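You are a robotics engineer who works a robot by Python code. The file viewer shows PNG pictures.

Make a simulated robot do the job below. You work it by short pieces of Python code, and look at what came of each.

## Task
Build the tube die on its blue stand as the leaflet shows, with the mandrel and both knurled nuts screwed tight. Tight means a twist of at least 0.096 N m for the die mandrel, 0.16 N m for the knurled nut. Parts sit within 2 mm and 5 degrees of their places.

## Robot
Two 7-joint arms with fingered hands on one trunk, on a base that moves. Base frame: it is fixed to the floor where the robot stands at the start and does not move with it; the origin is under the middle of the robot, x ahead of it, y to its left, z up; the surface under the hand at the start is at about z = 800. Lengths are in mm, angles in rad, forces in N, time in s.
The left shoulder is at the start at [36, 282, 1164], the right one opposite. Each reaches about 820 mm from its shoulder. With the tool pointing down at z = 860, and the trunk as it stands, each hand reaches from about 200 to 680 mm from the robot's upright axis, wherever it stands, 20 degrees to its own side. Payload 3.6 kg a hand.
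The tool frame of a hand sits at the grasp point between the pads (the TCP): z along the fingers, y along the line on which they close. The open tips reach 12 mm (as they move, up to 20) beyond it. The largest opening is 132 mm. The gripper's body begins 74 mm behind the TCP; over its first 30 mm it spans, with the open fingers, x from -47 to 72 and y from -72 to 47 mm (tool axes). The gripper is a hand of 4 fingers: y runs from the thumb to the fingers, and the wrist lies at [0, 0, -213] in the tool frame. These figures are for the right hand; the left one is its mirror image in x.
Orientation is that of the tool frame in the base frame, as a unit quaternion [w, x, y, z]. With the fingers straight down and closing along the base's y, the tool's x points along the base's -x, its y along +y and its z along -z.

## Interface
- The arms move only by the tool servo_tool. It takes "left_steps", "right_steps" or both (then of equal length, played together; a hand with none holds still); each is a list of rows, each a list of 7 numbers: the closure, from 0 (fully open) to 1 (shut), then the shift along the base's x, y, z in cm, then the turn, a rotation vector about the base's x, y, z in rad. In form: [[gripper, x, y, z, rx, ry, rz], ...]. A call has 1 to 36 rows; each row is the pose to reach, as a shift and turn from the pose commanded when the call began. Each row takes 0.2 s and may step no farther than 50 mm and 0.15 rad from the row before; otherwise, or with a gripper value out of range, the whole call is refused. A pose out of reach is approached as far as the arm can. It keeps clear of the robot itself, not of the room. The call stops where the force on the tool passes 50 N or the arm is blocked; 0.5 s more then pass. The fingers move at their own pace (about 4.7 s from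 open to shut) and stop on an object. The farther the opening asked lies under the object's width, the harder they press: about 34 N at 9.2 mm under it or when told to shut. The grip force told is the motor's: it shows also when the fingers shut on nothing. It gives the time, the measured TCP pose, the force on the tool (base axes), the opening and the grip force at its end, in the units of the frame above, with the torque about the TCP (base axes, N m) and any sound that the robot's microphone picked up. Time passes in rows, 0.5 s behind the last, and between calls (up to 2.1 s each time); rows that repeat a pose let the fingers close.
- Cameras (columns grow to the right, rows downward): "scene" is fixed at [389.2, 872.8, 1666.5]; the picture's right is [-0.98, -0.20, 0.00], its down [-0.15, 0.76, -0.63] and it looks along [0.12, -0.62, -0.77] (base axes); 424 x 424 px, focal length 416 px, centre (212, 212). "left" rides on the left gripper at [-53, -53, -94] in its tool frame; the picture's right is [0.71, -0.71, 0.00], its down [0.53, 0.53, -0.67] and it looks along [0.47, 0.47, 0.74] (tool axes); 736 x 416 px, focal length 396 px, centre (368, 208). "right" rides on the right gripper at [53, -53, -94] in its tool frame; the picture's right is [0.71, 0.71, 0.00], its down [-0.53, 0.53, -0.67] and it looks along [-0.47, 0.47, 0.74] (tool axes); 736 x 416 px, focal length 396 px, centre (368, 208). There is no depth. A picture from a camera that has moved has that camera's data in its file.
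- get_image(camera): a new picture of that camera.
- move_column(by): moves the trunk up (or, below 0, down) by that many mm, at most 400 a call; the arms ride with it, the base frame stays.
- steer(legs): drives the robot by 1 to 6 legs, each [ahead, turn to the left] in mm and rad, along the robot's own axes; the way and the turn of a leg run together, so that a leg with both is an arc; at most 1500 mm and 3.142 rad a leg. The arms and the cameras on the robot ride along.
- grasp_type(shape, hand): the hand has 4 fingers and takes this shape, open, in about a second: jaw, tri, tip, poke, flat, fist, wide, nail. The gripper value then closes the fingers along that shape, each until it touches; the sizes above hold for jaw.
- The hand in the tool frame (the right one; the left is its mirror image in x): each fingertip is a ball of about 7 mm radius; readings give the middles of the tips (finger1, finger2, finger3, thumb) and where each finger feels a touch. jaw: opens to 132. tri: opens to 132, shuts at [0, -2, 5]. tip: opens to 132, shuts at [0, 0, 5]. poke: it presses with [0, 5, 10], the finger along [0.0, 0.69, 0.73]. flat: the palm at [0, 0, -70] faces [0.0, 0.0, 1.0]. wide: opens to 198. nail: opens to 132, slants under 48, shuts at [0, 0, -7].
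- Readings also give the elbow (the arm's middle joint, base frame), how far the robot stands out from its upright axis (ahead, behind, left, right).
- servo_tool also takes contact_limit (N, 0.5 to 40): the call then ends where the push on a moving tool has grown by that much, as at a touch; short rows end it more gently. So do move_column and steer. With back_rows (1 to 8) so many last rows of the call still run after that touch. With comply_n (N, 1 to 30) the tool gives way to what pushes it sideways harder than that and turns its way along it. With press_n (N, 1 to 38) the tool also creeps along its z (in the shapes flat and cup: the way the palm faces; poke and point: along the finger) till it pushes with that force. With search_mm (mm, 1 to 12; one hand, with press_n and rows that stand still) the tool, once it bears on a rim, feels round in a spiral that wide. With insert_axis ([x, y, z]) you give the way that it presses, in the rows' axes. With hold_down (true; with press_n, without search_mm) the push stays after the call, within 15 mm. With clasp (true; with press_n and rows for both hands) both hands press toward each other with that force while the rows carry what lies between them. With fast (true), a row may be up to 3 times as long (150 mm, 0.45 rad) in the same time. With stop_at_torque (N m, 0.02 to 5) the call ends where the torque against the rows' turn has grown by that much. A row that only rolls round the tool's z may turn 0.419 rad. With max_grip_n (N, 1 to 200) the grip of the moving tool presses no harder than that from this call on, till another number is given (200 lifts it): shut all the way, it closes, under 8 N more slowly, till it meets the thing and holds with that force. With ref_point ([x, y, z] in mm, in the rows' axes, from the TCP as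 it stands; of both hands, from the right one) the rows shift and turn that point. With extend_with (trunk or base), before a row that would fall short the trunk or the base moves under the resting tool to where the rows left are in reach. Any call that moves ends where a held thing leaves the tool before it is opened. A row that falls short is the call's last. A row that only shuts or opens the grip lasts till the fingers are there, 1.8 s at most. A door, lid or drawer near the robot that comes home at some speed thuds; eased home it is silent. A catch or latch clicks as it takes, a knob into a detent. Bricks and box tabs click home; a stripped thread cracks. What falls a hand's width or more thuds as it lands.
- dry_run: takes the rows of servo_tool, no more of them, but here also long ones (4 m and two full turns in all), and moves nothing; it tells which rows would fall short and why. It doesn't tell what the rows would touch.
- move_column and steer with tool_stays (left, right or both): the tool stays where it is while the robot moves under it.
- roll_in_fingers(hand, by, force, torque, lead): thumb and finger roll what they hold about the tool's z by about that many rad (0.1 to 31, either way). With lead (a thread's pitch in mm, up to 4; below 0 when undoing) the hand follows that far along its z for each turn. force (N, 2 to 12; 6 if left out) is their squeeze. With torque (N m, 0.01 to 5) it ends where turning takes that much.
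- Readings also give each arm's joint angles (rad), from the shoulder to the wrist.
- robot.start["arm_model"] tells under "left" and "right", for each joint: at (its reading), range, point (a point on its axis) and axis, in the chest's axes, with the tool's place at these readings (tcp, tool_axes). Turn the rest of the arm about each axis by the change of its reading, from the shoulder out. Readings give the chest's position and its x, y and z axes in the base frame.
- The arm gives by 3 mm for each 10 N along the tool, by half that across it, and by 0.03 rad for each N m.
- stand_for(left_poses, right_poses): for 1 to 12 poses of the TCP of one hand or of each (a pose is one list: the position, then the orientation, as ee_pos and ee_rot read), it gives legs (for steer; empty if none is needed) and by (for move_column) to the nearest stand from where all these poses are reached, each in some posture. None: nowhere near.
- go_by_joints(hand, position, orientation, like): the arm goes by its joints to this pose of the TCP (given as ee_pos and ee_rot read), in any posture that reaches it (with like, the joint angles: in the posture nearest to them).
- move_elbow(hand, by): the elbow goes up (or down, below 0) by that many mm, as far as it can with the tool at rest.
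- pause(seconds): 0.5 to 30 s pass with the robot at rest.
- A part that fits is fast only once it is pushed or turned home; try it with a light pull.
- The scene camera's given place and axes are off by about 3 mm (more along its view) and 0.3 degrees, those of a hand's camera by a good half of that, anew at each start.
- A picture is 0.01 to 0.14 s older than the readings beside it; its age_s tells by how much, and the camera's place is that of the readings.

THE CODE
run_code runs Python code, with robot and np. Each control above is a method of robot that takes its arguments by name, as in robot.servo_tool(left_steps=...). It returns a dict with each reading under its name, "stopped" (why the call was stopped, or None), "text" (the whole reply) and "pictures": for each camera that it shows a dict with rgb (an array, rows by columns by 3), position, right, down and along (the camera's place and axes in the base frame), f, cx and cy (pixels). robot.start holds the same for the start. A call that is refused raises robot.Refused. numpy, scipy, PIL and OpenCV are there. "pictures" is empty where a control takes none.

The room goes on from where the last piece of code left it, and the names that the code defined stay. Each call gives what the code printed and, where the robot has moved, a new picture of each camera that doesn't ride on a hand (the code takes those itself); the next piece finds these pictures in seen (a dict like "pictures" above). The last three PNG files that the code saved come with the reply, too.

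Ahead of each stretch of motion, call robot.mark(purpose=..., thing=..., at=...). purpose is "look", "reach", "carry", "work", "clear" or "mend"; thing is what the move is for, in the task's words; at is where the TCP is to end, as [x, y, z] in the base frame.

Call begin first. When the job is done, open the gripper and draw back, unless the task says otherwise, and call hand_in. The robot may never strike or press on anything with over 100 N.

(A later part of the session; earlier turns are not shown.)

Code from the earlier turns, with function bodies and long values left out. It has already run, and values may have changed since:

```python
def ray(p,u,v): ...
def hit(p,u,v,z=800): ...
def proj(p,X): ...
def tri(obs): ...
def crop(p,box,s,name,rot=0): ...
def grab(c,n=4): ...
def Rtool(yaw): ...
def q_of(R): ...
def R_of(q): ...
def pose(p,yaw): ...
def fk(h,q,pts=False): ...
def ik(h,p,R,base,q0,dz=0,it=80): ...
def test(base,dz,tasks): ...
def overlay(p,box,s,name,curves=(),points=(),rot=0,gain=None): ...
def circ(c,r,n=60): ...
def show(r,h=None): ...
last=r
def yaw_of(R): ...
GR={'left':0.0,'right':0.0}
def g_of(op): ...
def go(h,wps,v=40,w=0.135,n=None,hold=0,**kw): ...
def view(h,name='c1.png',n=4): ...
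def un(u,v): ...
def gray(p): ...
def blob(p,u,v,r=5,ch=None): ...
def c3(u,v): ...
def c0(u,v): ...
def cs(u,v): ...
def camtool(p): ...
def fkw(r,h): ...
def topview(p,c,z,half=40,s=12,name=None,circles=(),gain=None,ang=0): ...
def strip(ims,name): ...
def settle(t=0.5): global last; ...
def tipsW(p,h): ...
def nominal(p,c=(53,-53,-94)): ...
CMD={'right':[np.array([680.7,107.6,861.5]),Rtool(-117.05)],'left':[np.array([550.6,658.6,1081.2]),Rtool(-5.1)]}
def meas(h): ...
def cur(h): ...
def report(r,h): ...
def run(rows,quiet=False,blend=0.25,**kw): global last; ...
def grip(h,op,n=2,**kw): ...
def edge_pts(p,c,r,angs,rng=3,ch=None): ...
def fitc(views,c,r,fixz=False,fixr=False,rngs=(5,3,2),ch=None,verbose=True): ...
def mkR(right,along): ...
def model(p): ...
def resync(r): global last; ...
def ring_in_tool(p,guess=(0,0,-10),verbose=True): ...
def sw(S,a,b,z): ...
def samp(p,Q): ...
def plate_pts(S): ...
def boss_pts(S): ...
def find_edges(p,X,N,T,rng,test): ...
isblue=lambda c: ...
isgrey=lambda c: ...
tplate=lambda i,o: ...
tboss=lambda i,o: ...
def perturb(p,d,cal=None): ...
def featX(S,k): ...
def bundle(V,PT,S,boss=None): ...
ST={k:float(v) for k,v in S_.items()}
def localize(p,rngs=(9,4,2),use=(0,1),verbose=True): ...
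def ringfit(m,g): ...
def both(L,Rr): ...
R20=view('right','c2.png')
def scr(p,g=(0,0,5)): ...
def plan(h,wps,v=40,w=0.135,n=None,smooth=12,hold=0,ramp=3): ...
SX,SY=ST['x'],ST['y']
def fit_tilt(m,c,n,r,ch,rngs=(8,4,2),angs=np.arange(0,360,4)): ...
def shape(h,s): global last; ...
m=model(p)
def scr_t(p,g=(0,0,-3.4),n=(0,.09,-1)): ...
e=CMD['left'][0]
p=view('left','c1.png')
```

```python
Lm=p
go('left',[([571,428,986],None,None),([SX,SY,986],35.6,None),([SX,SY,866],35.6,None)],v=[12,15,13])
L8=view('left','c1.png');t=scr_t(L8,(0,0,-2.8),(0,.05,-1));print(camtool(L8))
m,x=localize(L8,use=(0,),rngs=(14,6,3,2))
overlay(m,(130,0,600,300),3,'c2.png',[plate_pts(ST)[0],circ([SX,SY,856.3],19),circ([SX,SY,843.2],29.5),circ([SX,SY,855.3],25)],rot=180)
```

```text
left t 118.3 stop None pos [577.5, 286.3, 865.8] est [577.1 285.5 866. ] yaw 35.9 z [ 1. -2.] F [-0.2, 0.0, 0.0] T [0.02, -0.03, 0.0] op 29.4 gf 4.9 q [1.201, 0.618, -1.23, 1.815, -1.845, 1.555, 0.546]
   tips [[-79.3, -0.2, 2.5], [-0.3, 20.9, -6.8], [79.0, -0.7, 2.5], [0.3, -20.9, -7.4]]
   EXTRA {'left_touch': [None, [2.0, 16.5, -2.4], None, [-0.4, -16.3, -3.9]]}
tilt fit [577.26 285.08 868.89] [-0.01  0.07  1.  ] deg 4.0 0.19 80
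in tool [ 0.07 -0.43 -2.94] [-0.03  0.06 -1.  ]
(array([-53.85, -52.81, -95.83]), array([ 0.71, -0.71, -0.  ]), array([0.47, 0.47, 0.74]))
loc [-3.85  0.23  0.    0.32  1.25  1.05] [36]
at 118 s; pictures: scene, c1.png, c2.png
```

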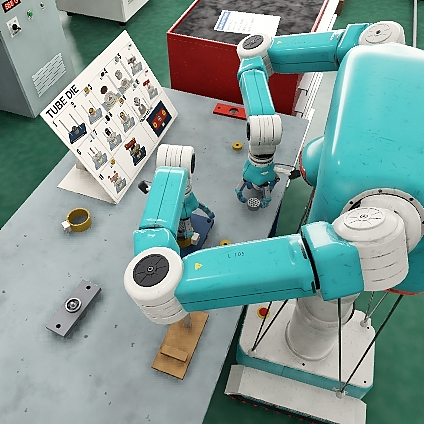

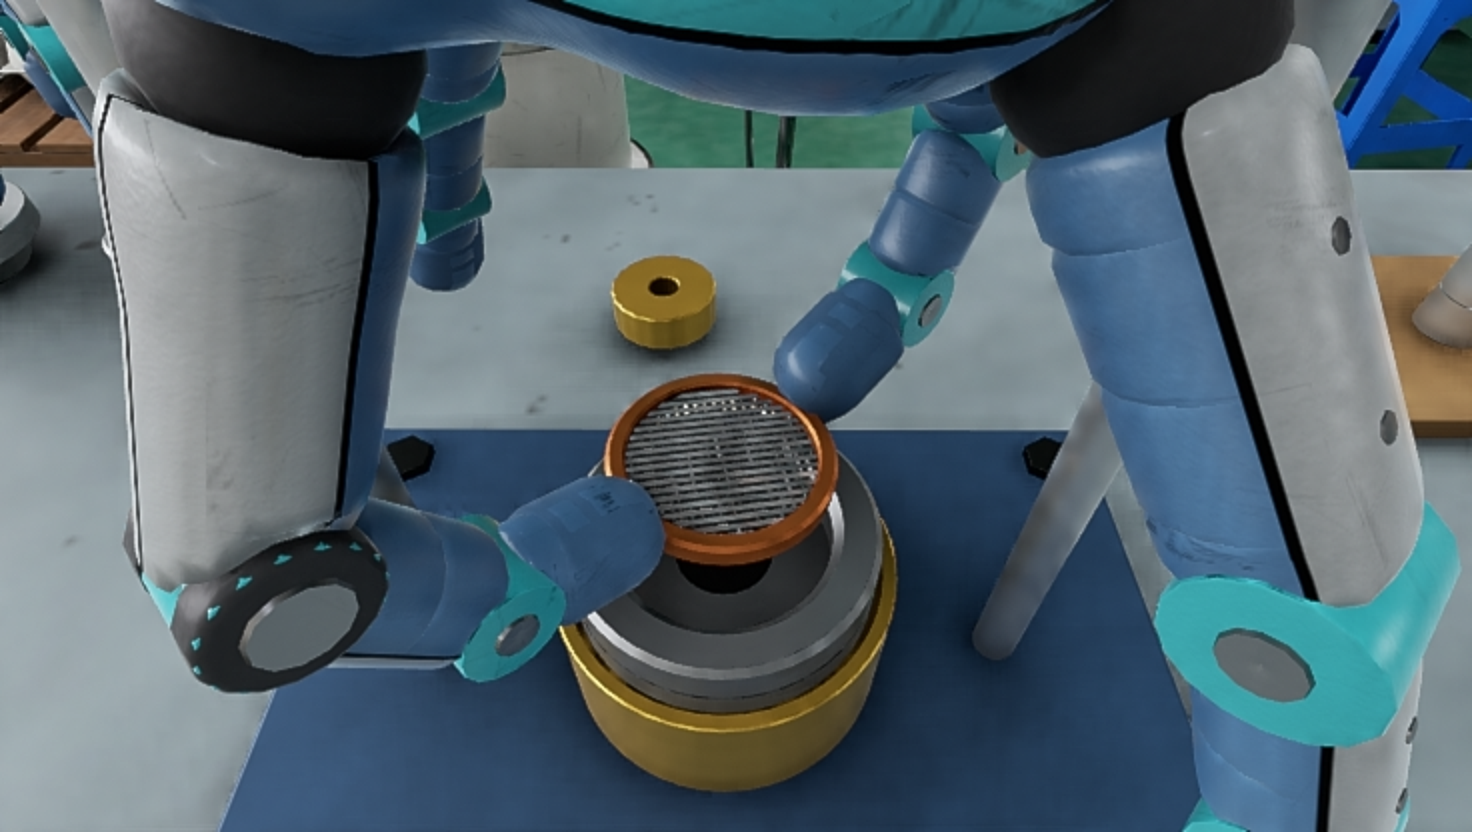

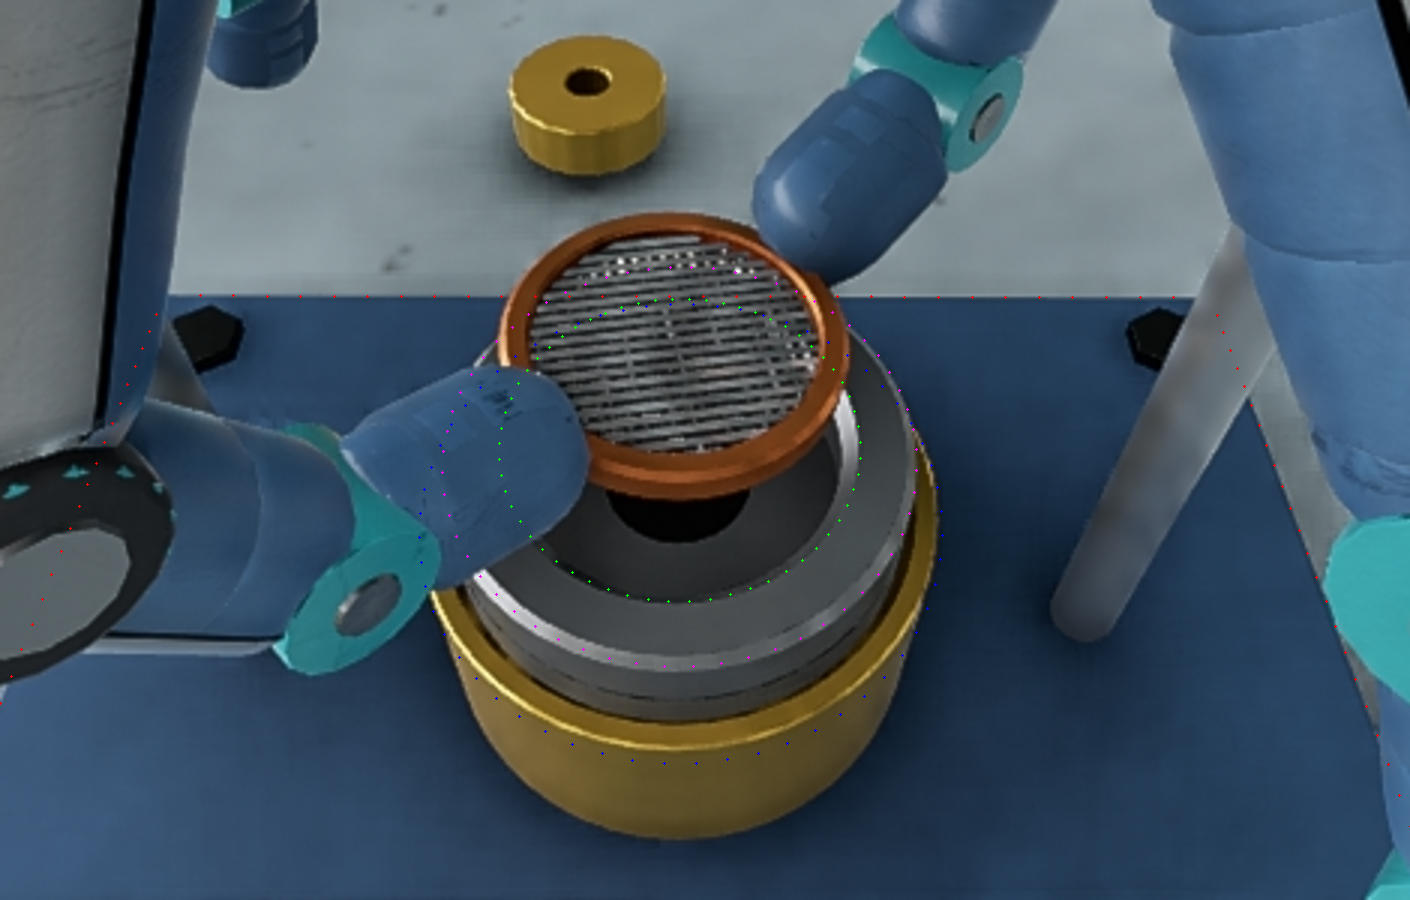

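```python
e=CMD['left'][0]
go('left',[([e[0]+3.0,e[1]-0.1,858.5],35.6,None)],v=3,contact_limit=3)
L9=view('left','c1.png');t=scr_t(L9,(0,0,-2.8),(0,.05,-1))
m,x=localize(L9,use=(0,),rngs=(14,6,3,2))
e,R=m['ee'];print('disc',e+R.apply(t))
overlay(m,(250,70,490,260),5.5,'c2.png',[circ([SX,SY,856.3],19),circ([SX,SY,855.3],25),circ([SX,SY,(e+R.apply(t))[2]],14.4)],rot=180)
```

```text
left t 119.8 stop None pos [580.9, 287.5, 858.0] est [580.3 285.9 858.4] yaw 35.9 z [ 1. -2.] F [0.5, -0.7, -1.1] T [0.01, 0.0, 0.02] op 29.4 gf 4.8 q [1.192, 0.613, -1.239, 1.796, -1.857, 1.543, 0.532]
   tips [[-79.3, -0.2, 2.5], [-0.3, 20.9, -6.8], [79.0, -0.7, 2.5], [0.3, -20.9, -7.4]]
   EXTRA {'left_touch': [None, [2.1, 17.0, -2.4], None, [-0.7, -17.0, -3.9]]}
tilt fit [580.36 285.54 861.16] [-0.01  0.07  1.  ] deg 3.9 0.2 81
in tool [ 0.14 -0.34 -2.78] [-0.03  0.06 -1.  ]
loc [-4.32 -0.14 -0.54  1.49  1.28  2.32] [36]
disc [576.05 285.39 860.62]
at 120 s; pictures: scene, c1.png, c2.png
```

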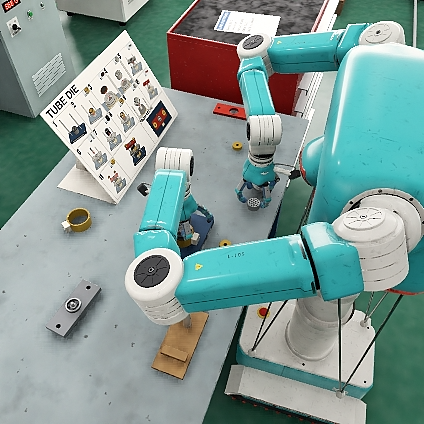

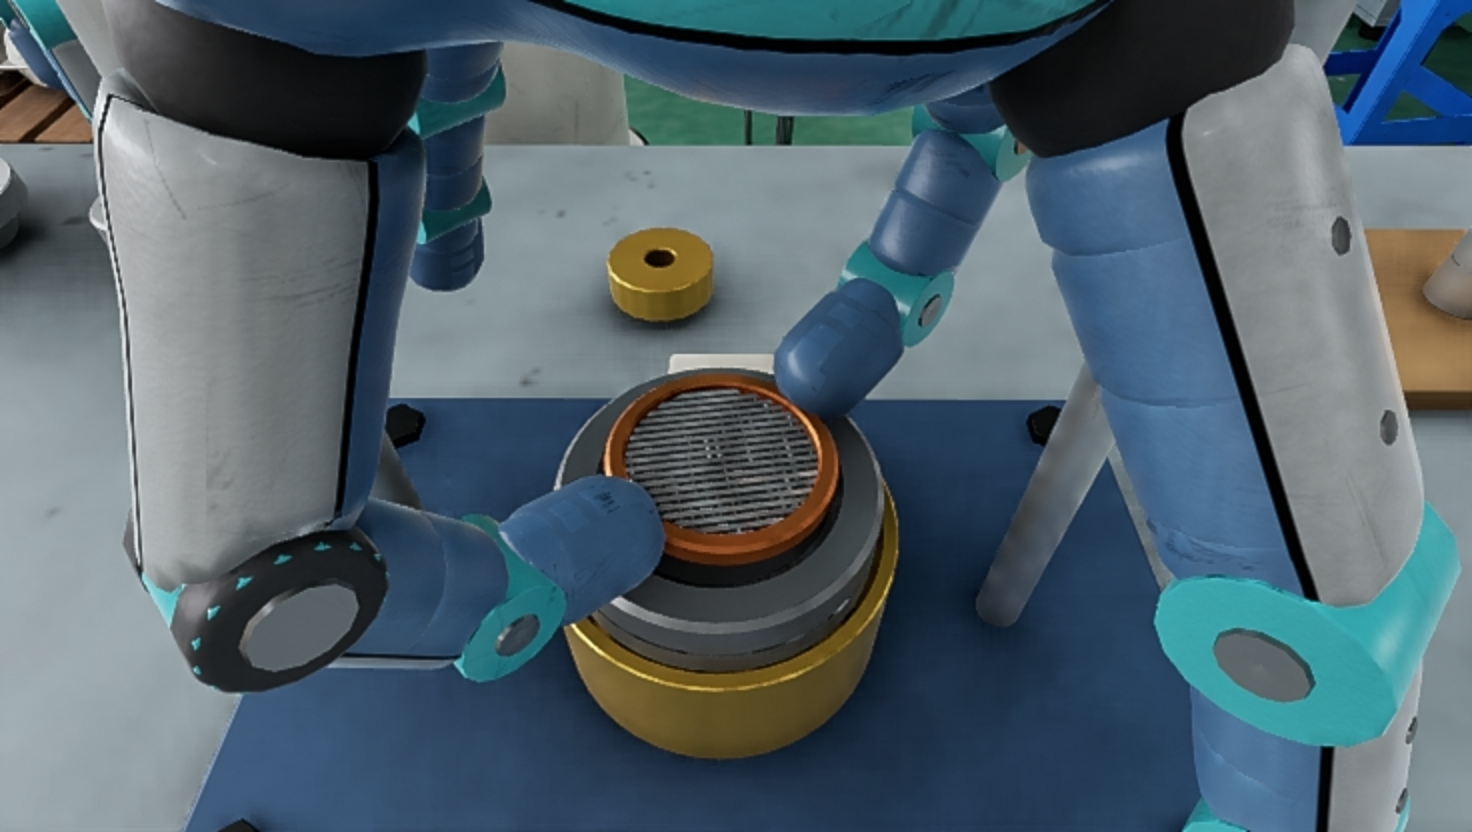

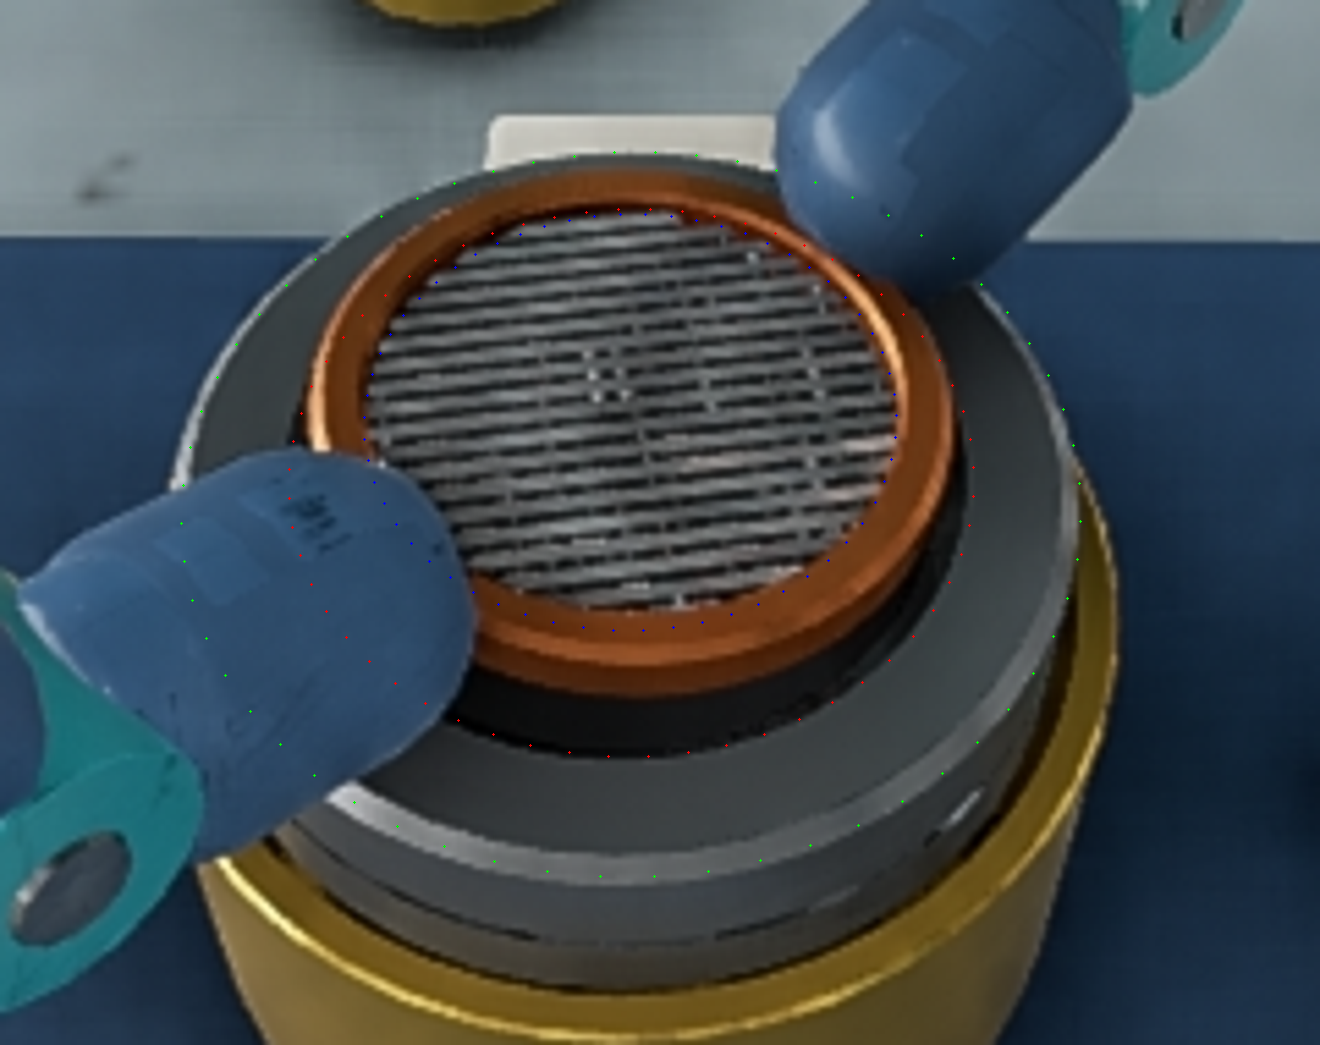

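```python
e=CMD['left'][0]
go('left',[([e[0]+0.5,e[1]-0.1,856.2],None,None)],v=1,contact_limit=2)
L10=view('left','c3.png');t=scr_t(L10,(0,0,-2.8),(0,.05,-1))
m,x=localize(L10,use=(0,),rngs=(14,6,3,2));e,R=m['ee'];c=e+R.apply(t);print('disc',c)
if np.hypot(c[0]-SX,c[1]-SY)<1.3:
    robot.mark(purpose='clear',thing='screen',at=[SX,SY,856])
    grip('left',44,2)
    L11=view('left','c1.png');m,x=localize(L11,use=(0,),rngs=(14,6,3,2))
    fit_tilt(m,[SX,SY,851.5],[0,0,1],14.4,(-1,0,1),angs=np.arange(60,290,4));crop(L11,(250,70,490,260),5.5,'c2.png',180)
```

```text
left t 120.9 stop None pos [581.0, 285.8, 855.5] est [580.8 285.8 856. ] yaw 35.9 z [ 1. -2.] F [0.6, 0.2, -1.2] T [0.0, -0.04, -0.01] op 29.4 gf 5.1 q [1.19, 0.607, -1.243, 1.787, -1.859, 1.539, 0.529]
   tips [[-79.3, -0.2, 2.5], [-0.3, 20.9, -6.8], [79.0, -0.7, 2.5], [0.3, -20.9, -7.4]]
   EXTRA {'left_touch': [None, [2.2, 17.1, -2.3], None, [0.0, -17.0, -3.4]]}
tilt fit [580.99 285.36 858.86] [-0.    0.07  1.  ] deg 3.8 0.2 80
in tool [ 0.13 -0.45 -2.84] [-0.03  0.06 -1.  ]
loc [-3.56 -0.93  0.62  1.38  0.87  1.82] [29]
disc [577.43 284.42 859.48]
left t 122.4 stop None pos [581.0, 285.8, 855.6] est [580.8 285.8 856. ] yaw 35.9 z [ 1. -2.] F [-0.8, -0.5, 0.6] T [0.06, -0.02, -0.05] op 43.3 gf 0.0 q [1.19, 0.607, -1.241, 1.789, -1.859, 1.539, 0.529]
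   tips [[-96.1, -0.1, -9.0], [-0.1, 29.0, -7.0], [95.3, -0.2, -9.0], [-0.2, -28.1, -6.5]]
   EXTRA {'left_mean force': [-0.04, -0.04, 0.04], 'right_mean force': [0.2, 0.16, -0.07]}
loc [-3.82 -1.02  0.4   0.9   0.95  2.25] [45]
tilt fit [575.75 285.04 849.62] [0.03 0.   1.  ] deg 1.6 0.1 58
at 122 s; pictures: scene, c3.png, c1.png, c2.png
```

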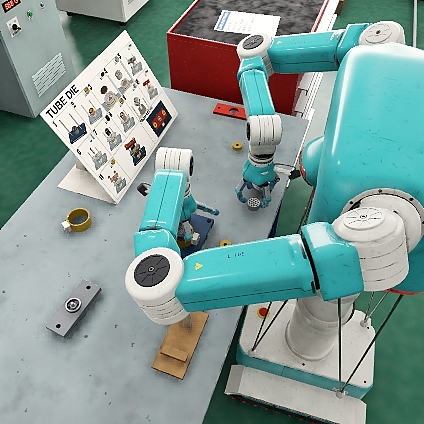

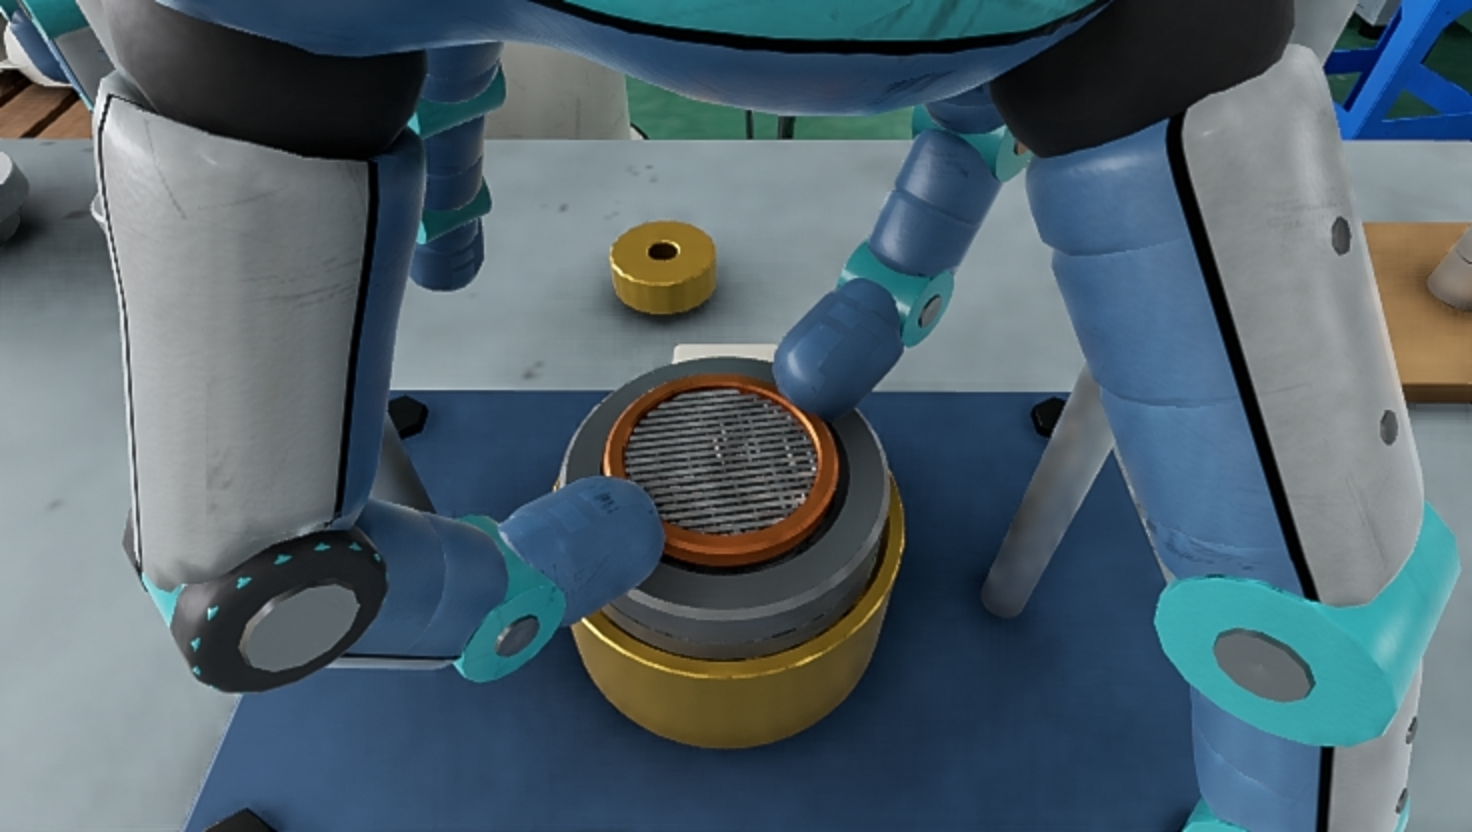

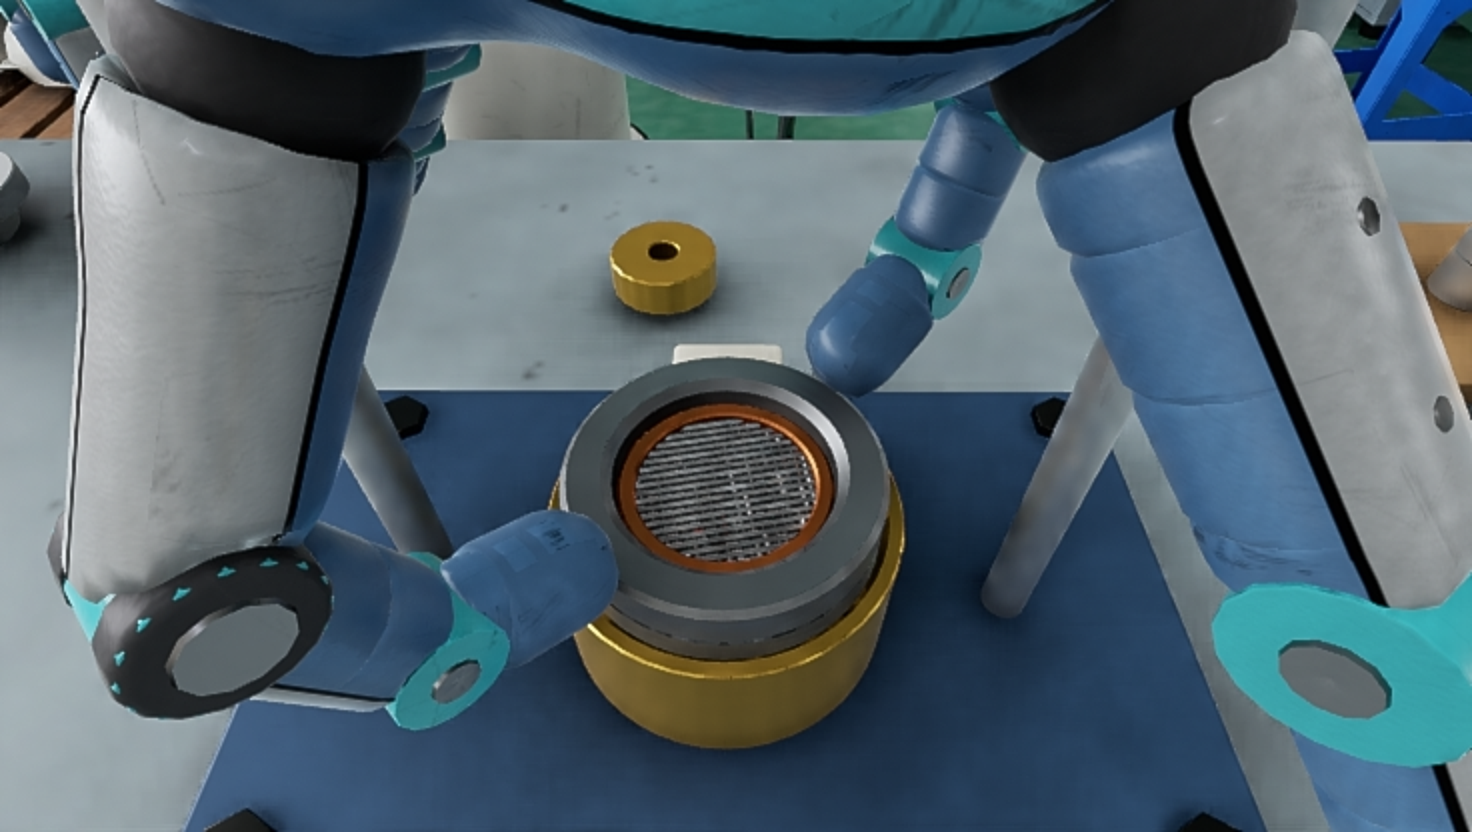

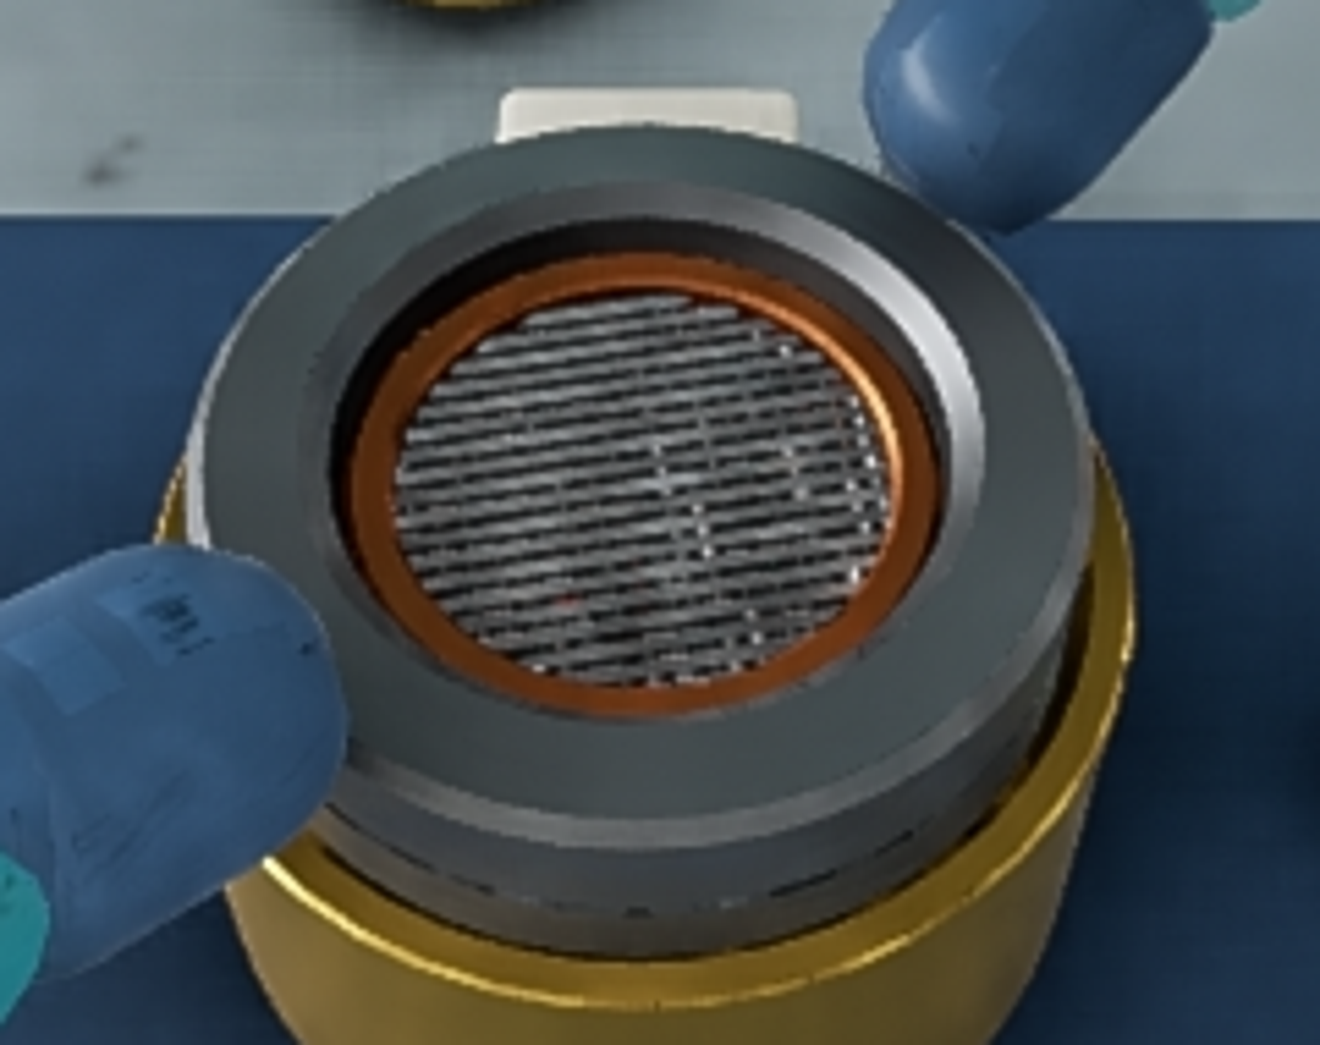

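```python
LS=np.array([580.4,286.3])
e=CMD['left'][0]
L=plan('left',[([e[0],e[1],990],None,None),([720,460,975],30,80),([771,518,870],29.4,110)],v=[28,40,32])
Rr=plan('right',[([414.3,135.7,818],-54.4,46)],v=8)
robot.mark(purpose='reach',thing='breaker plate (right hand) and grey spider plate (left hand)',at=[414.3,135.7,818])
run(both(L,Rr),max_grip_n=200)
L12=view('left','c1.png')
R21=view('right','c2.png')
def perf_fit(m,g):
    c=hit(m,*blob(m,*proj(m,g),6),g[2]);pts=[];ang=[]
    # 12 outer holes on a circle of about 11.9 mm
    t=np.radians(np.arange(0,360,1.));v=samp(m,proj(m,c+11.9*np.c_[np.cos(t),np.sin(t),0*t])).mean(1)
    a0=np.angle((-v*np.exp(12j*t)).sum())/12
    Q=np.array([hit(m,*blob(m,*proj(m,c+11.9*np.array([np.cos(a),np.sin(a),0])),8),g[2]) for a in a0+np.arange(12)*np.pi/6])
    cc=Q.mean(0);r=np.linalg.norm(Q-cc,axis=1);print('holes',cc,r.mean().round(3),r.std().round(3));return cc,r.mean()
perf_fit(model(R20),np.array([414.3,135.7,820]));perf_fit(model(R21),np.array([414.3,135.7,820]))
```

```text
left t 126.4 stop None pos [769.7, 517.3, 870.0] est [770.7 517.8 870. ] yaw 29.1 z [-5.  5.] F [0.1, 0.8, 0.6] T [0.0, 0.01, 0.01] op 107.9 gf 0.0 q [1.182, 0.843, -1.117, 1.068, -1.717, 1.471, -0.536]
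   tips [[-96.1, -0.1, -9.0], [-0.2, 61.5, 4.7], [96.7, -0.1, -10.6], [-0.2, -62.4, 4.5]]
right t 126.4 stop None pos [413.5, 135.4, 818.1] est [414.1 135.6 818. ] yaw -54.5 z [0. 0.] F [0.5, 0.9, 0.1] T [0.0, -0.02, 0.02] op 45.7 gf 0.1 q [1.148, 0.496, -1.475, 2.166, 1.107, -1.529, 1.189]
   tips [[29.9, -0.1, 5.3], [-0.6, 30.0, 5.2], [-30.3, 0.0, 5.3], [0.3, -29.8, 4.7]]
holes [414.29 135.74 820.  ] 11.964 0.015
holes [413.82 135.51 820.  ] 11.877 0.011
at 126 s; pictures: scene, c1.png, c2.png
```

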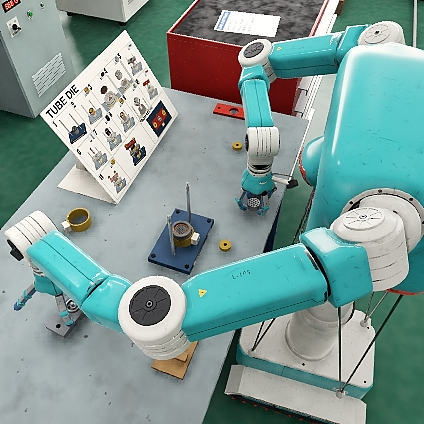

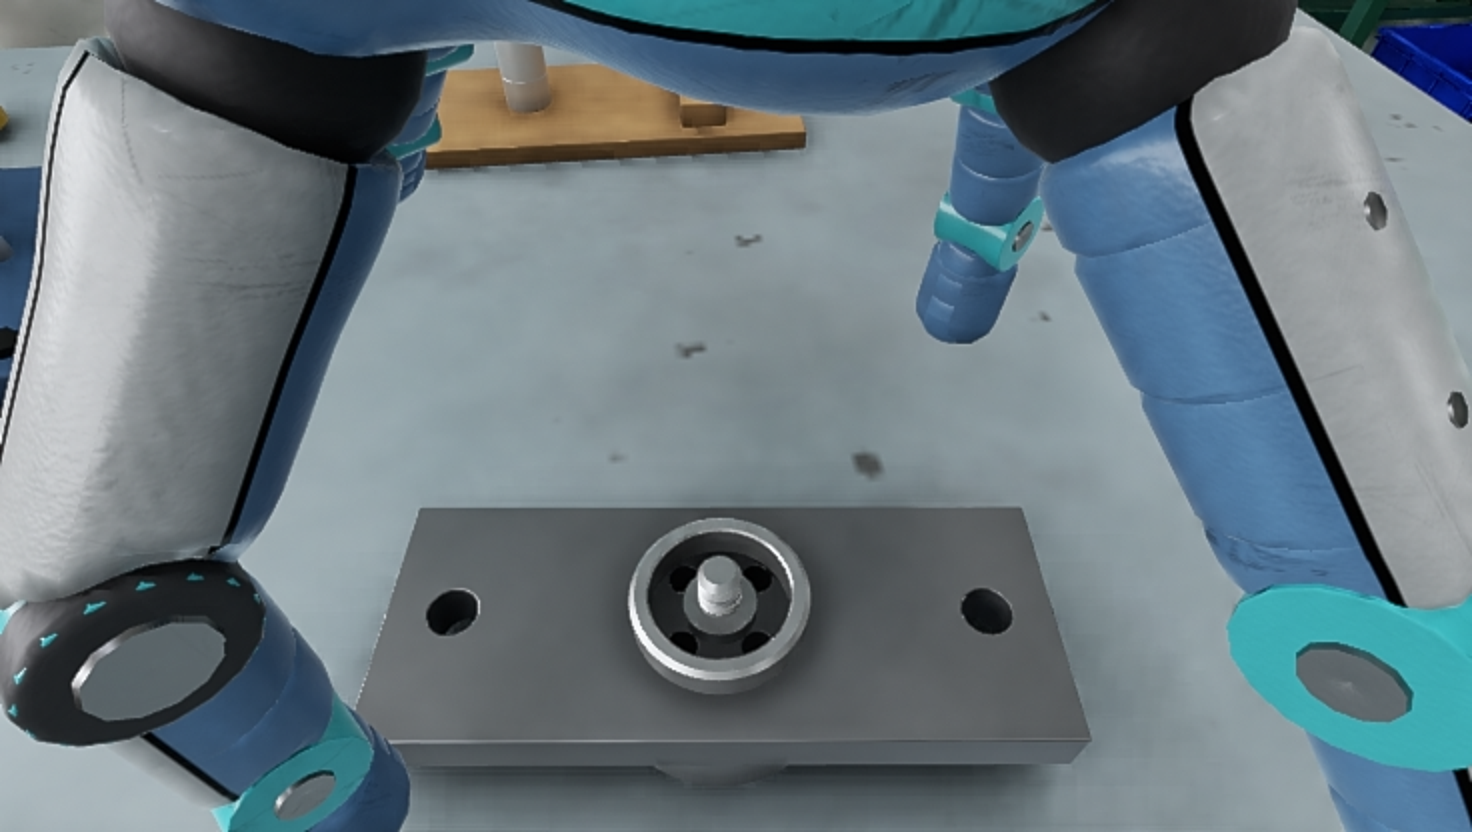

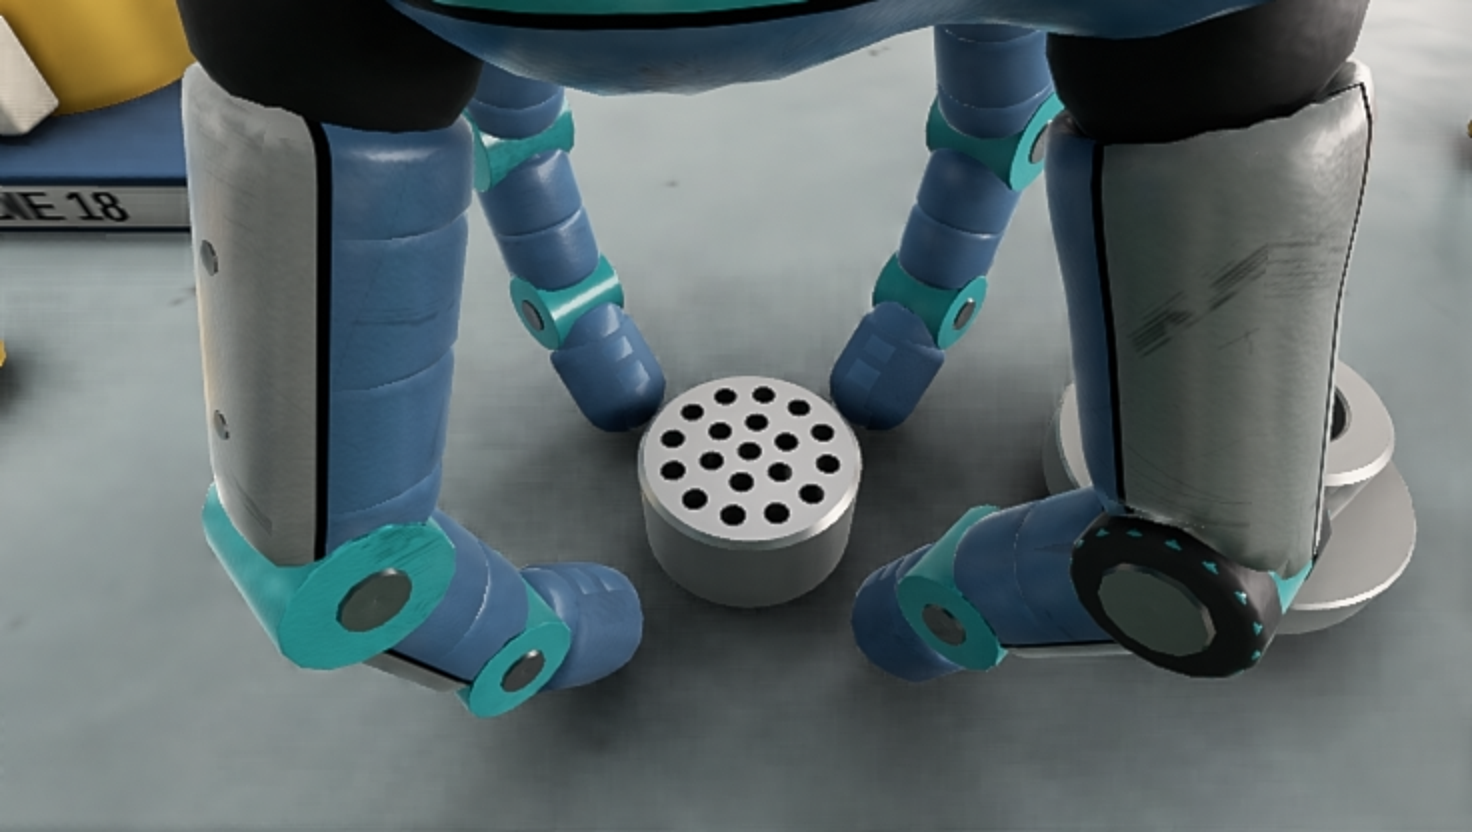

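```python
def perf_in(p,g):
    m=model(p);e,R=p['ee'];g=e+R.apply(g);c,r=perf_fit(m,g)
    c=m['position']+(c-m['position'])*12/r;t=R.inv().apply(c-e);print('perf top in tool',t);return t
run({'right':[[GR['right'],.05,0,-.15,0,0,0],[1,.05,0,-.15,0,0,0],[1,.05,0,-.15,0,0,0]]},blend=0,max_grip_n=28)
p=view('right','c3.png');t=perf_in(p,[0,0,-2.5])
robot.mark(purpose='carry',thing='breaker plate',at=[SX,SY,868])
go('right',[(CMD['right'][0]+[0,0,20],None,None)],v=6)
p=view('right','c1.png');t=perf_in(p,t)
```

```text
right t 128.3 stop None pos [414.2, 136.8, 816.2] est [414.6 135.6 816.5] yaw -54.5 z [0. 0.] F [0.4, 0.4, -1.4] T [-0.01, 0.0, 0.0] op 27.6 gf 19.3 q [1.147, 0.492, -1.477, 2.159, 1.103, -1.525, 1.187]
   tips [[19.1, 0.1, 4.0], [0.4, 21.1, 4.8], [-22.6, -0.3, 4.7], [0.6, -19.6, 5.0]]
   EXTRA {'left_mean force': [0.04, 0.24, 0.29], 'right_mean force': [-0.09, 0.02, -0.01], 'right_touch': [[14.9, -0.8, 4.7], [-0.6, 16.6, 4.2], [-17.9, -0.3, 5.2], [0.0, -16.9, 5.4]]}
holes [413.49 134.99 819.02] 12.036 0.025
perf top in tool [ 0.3  -1.42 -2.77]
right t 129.8 stop None pos [414.5, 134.3, 837.1] est [414.6 135.3 836.7] yaw -54.5 z [0. 0.] F [0.7, 0.2, -0.2] T [0.0, -0.03, 0.03] op 28.1 gf 27.9 q [1.176, 0.508, -1.436, 2.194, 1.154, -1.553, 1.199]
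   tips [[18.4, 0.2, 4.3], [0.4, 21.1, 4.8], [-22.6, -0.3, 4.7], [0.7, -19.1, 5.0]]
   EXTRA {'right_touch': [[14.7, 0.3, 4.3], [-0.2, 16.0, 5.4], [-18.0, 0.2, 5.6], [0.6, -15.5, 5.3]]}
holes [413.76 134.8  839.44] 11.985 0.054
perf top in tool [ 0.   -0.89 -2.66]
at 130 s; pictures: scene, c3.png, c1.png
```

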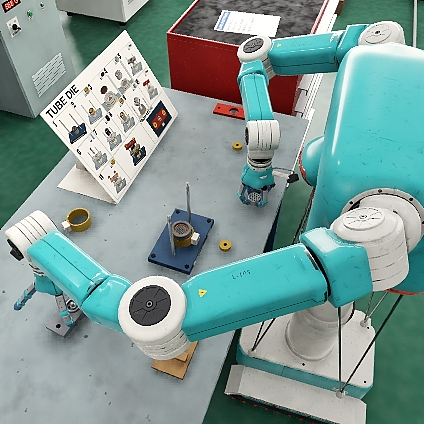

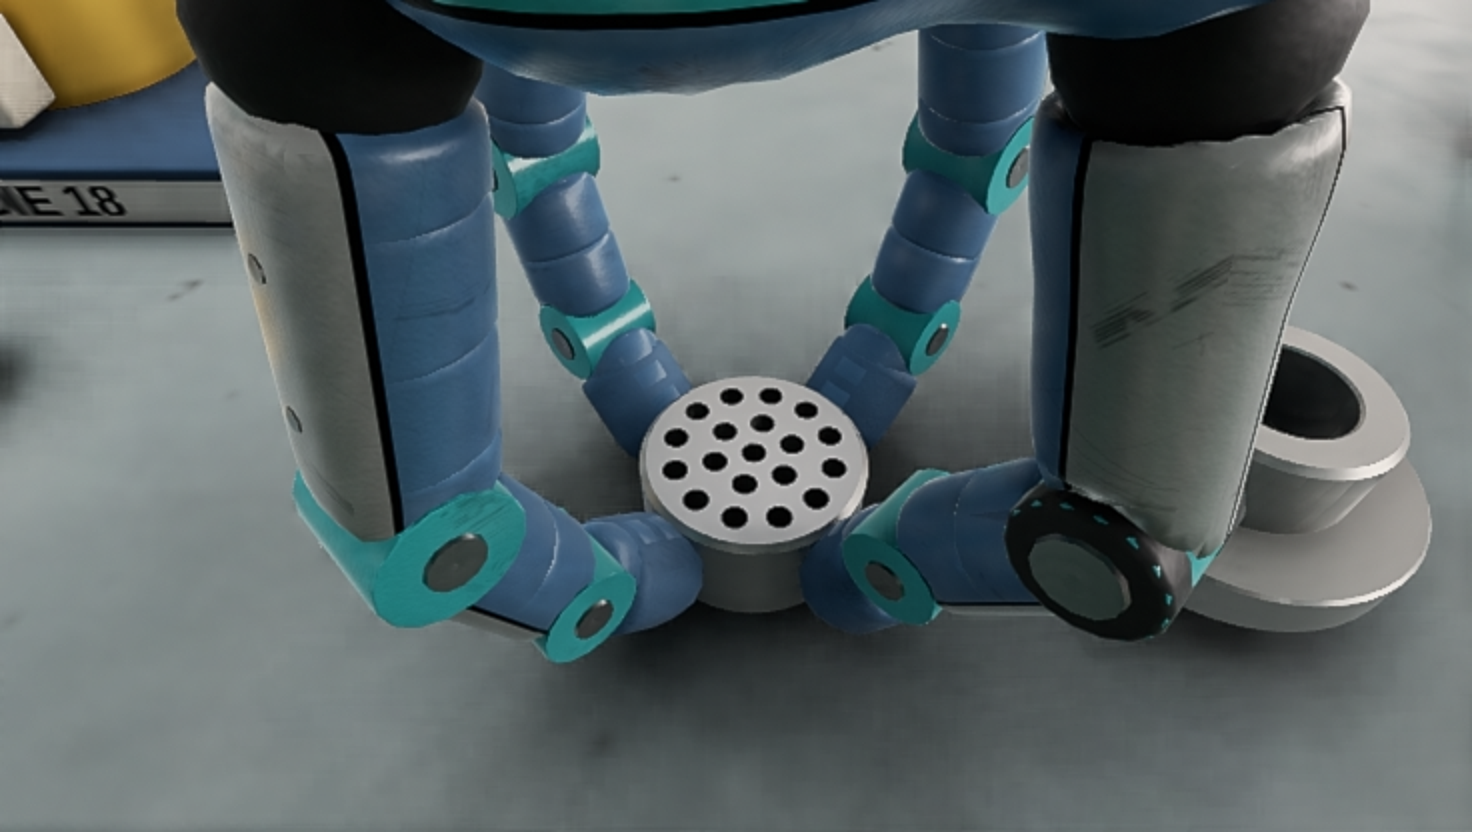

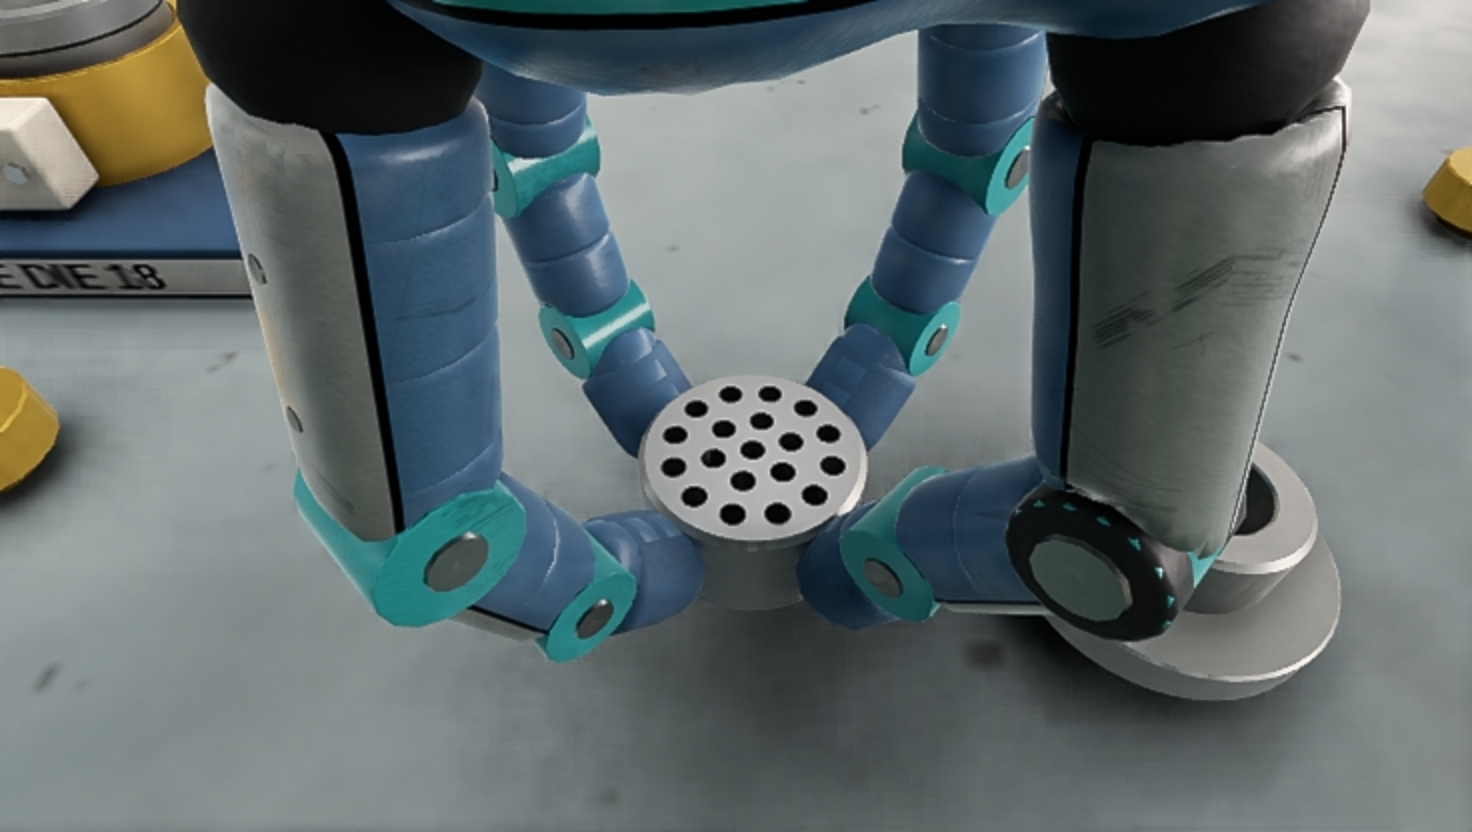

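```python
RS=np.array([576.9,286.0])
go('right',[([430,150,900],None,None),([500,212,994],None,None),([RS[0],RS[1],996],None,None),([RS[0],RS[1],875],None,None)],v=[18,22,22,18])
R22=view('right','c1.png');t=perf_in(R22,t)
m,x=localize(R22,use=(0,));e,R=m['ee'];c=e+R.apply(t);print('perf top',c)
xb=fitc([(m,np.arange(-24,25,2))],c-[0,0,16.5],17,fixr=True,fixz=True,rngs=(4,2))
overlay(m,(250,50,490,260),5,'c2.png',[circ([SX,SY,856.3],19),circ([SX,SY,855.3],25),circ([SX,SY,c[2]],12),circ([SX,SY,c[2]-16.5],17)],rot=180)
```

```text
right t 136.0 stop None pos [575.0, 286.9, 875.1] est [576.4 286.2 875. ] yaw -54.5 z [0. 0.] F [-0.7, 1.0, -1.1] T [0.03, 0.01, -0.01] op 28.1 gf 28.0 q [1.463, 0.04, -1.306, 1.21, 1.381, -1.504, 0.723]
   tips [[18.4, 0.2, 4.3], [0.4, 21.1, 4.8], [-20.9, -0.5, 5.6], [0.7, -19.1, 5.0]]
   EXTRA {'right_touch': [[15.0, -0.4, 4.6], [-0.2, 16.7, 5.8], [-18.7, 0.4, 5.1], [0.5, -15.5, 5.1]]}
holes [575.7  285.76 877.68] 12.025 0.057
perf top in tool [ 0.16 -0.97 -2.85]
loc [-0.96 -0.   -0.34 -0.46  0.72  0.47] [37]
perf top [574.58 285.79 877.53]
fit [574.05 285.95 861.03  17.  ] med 0.09 n 25
at 136 s; pictures: scene, c1.png, c2.png
```

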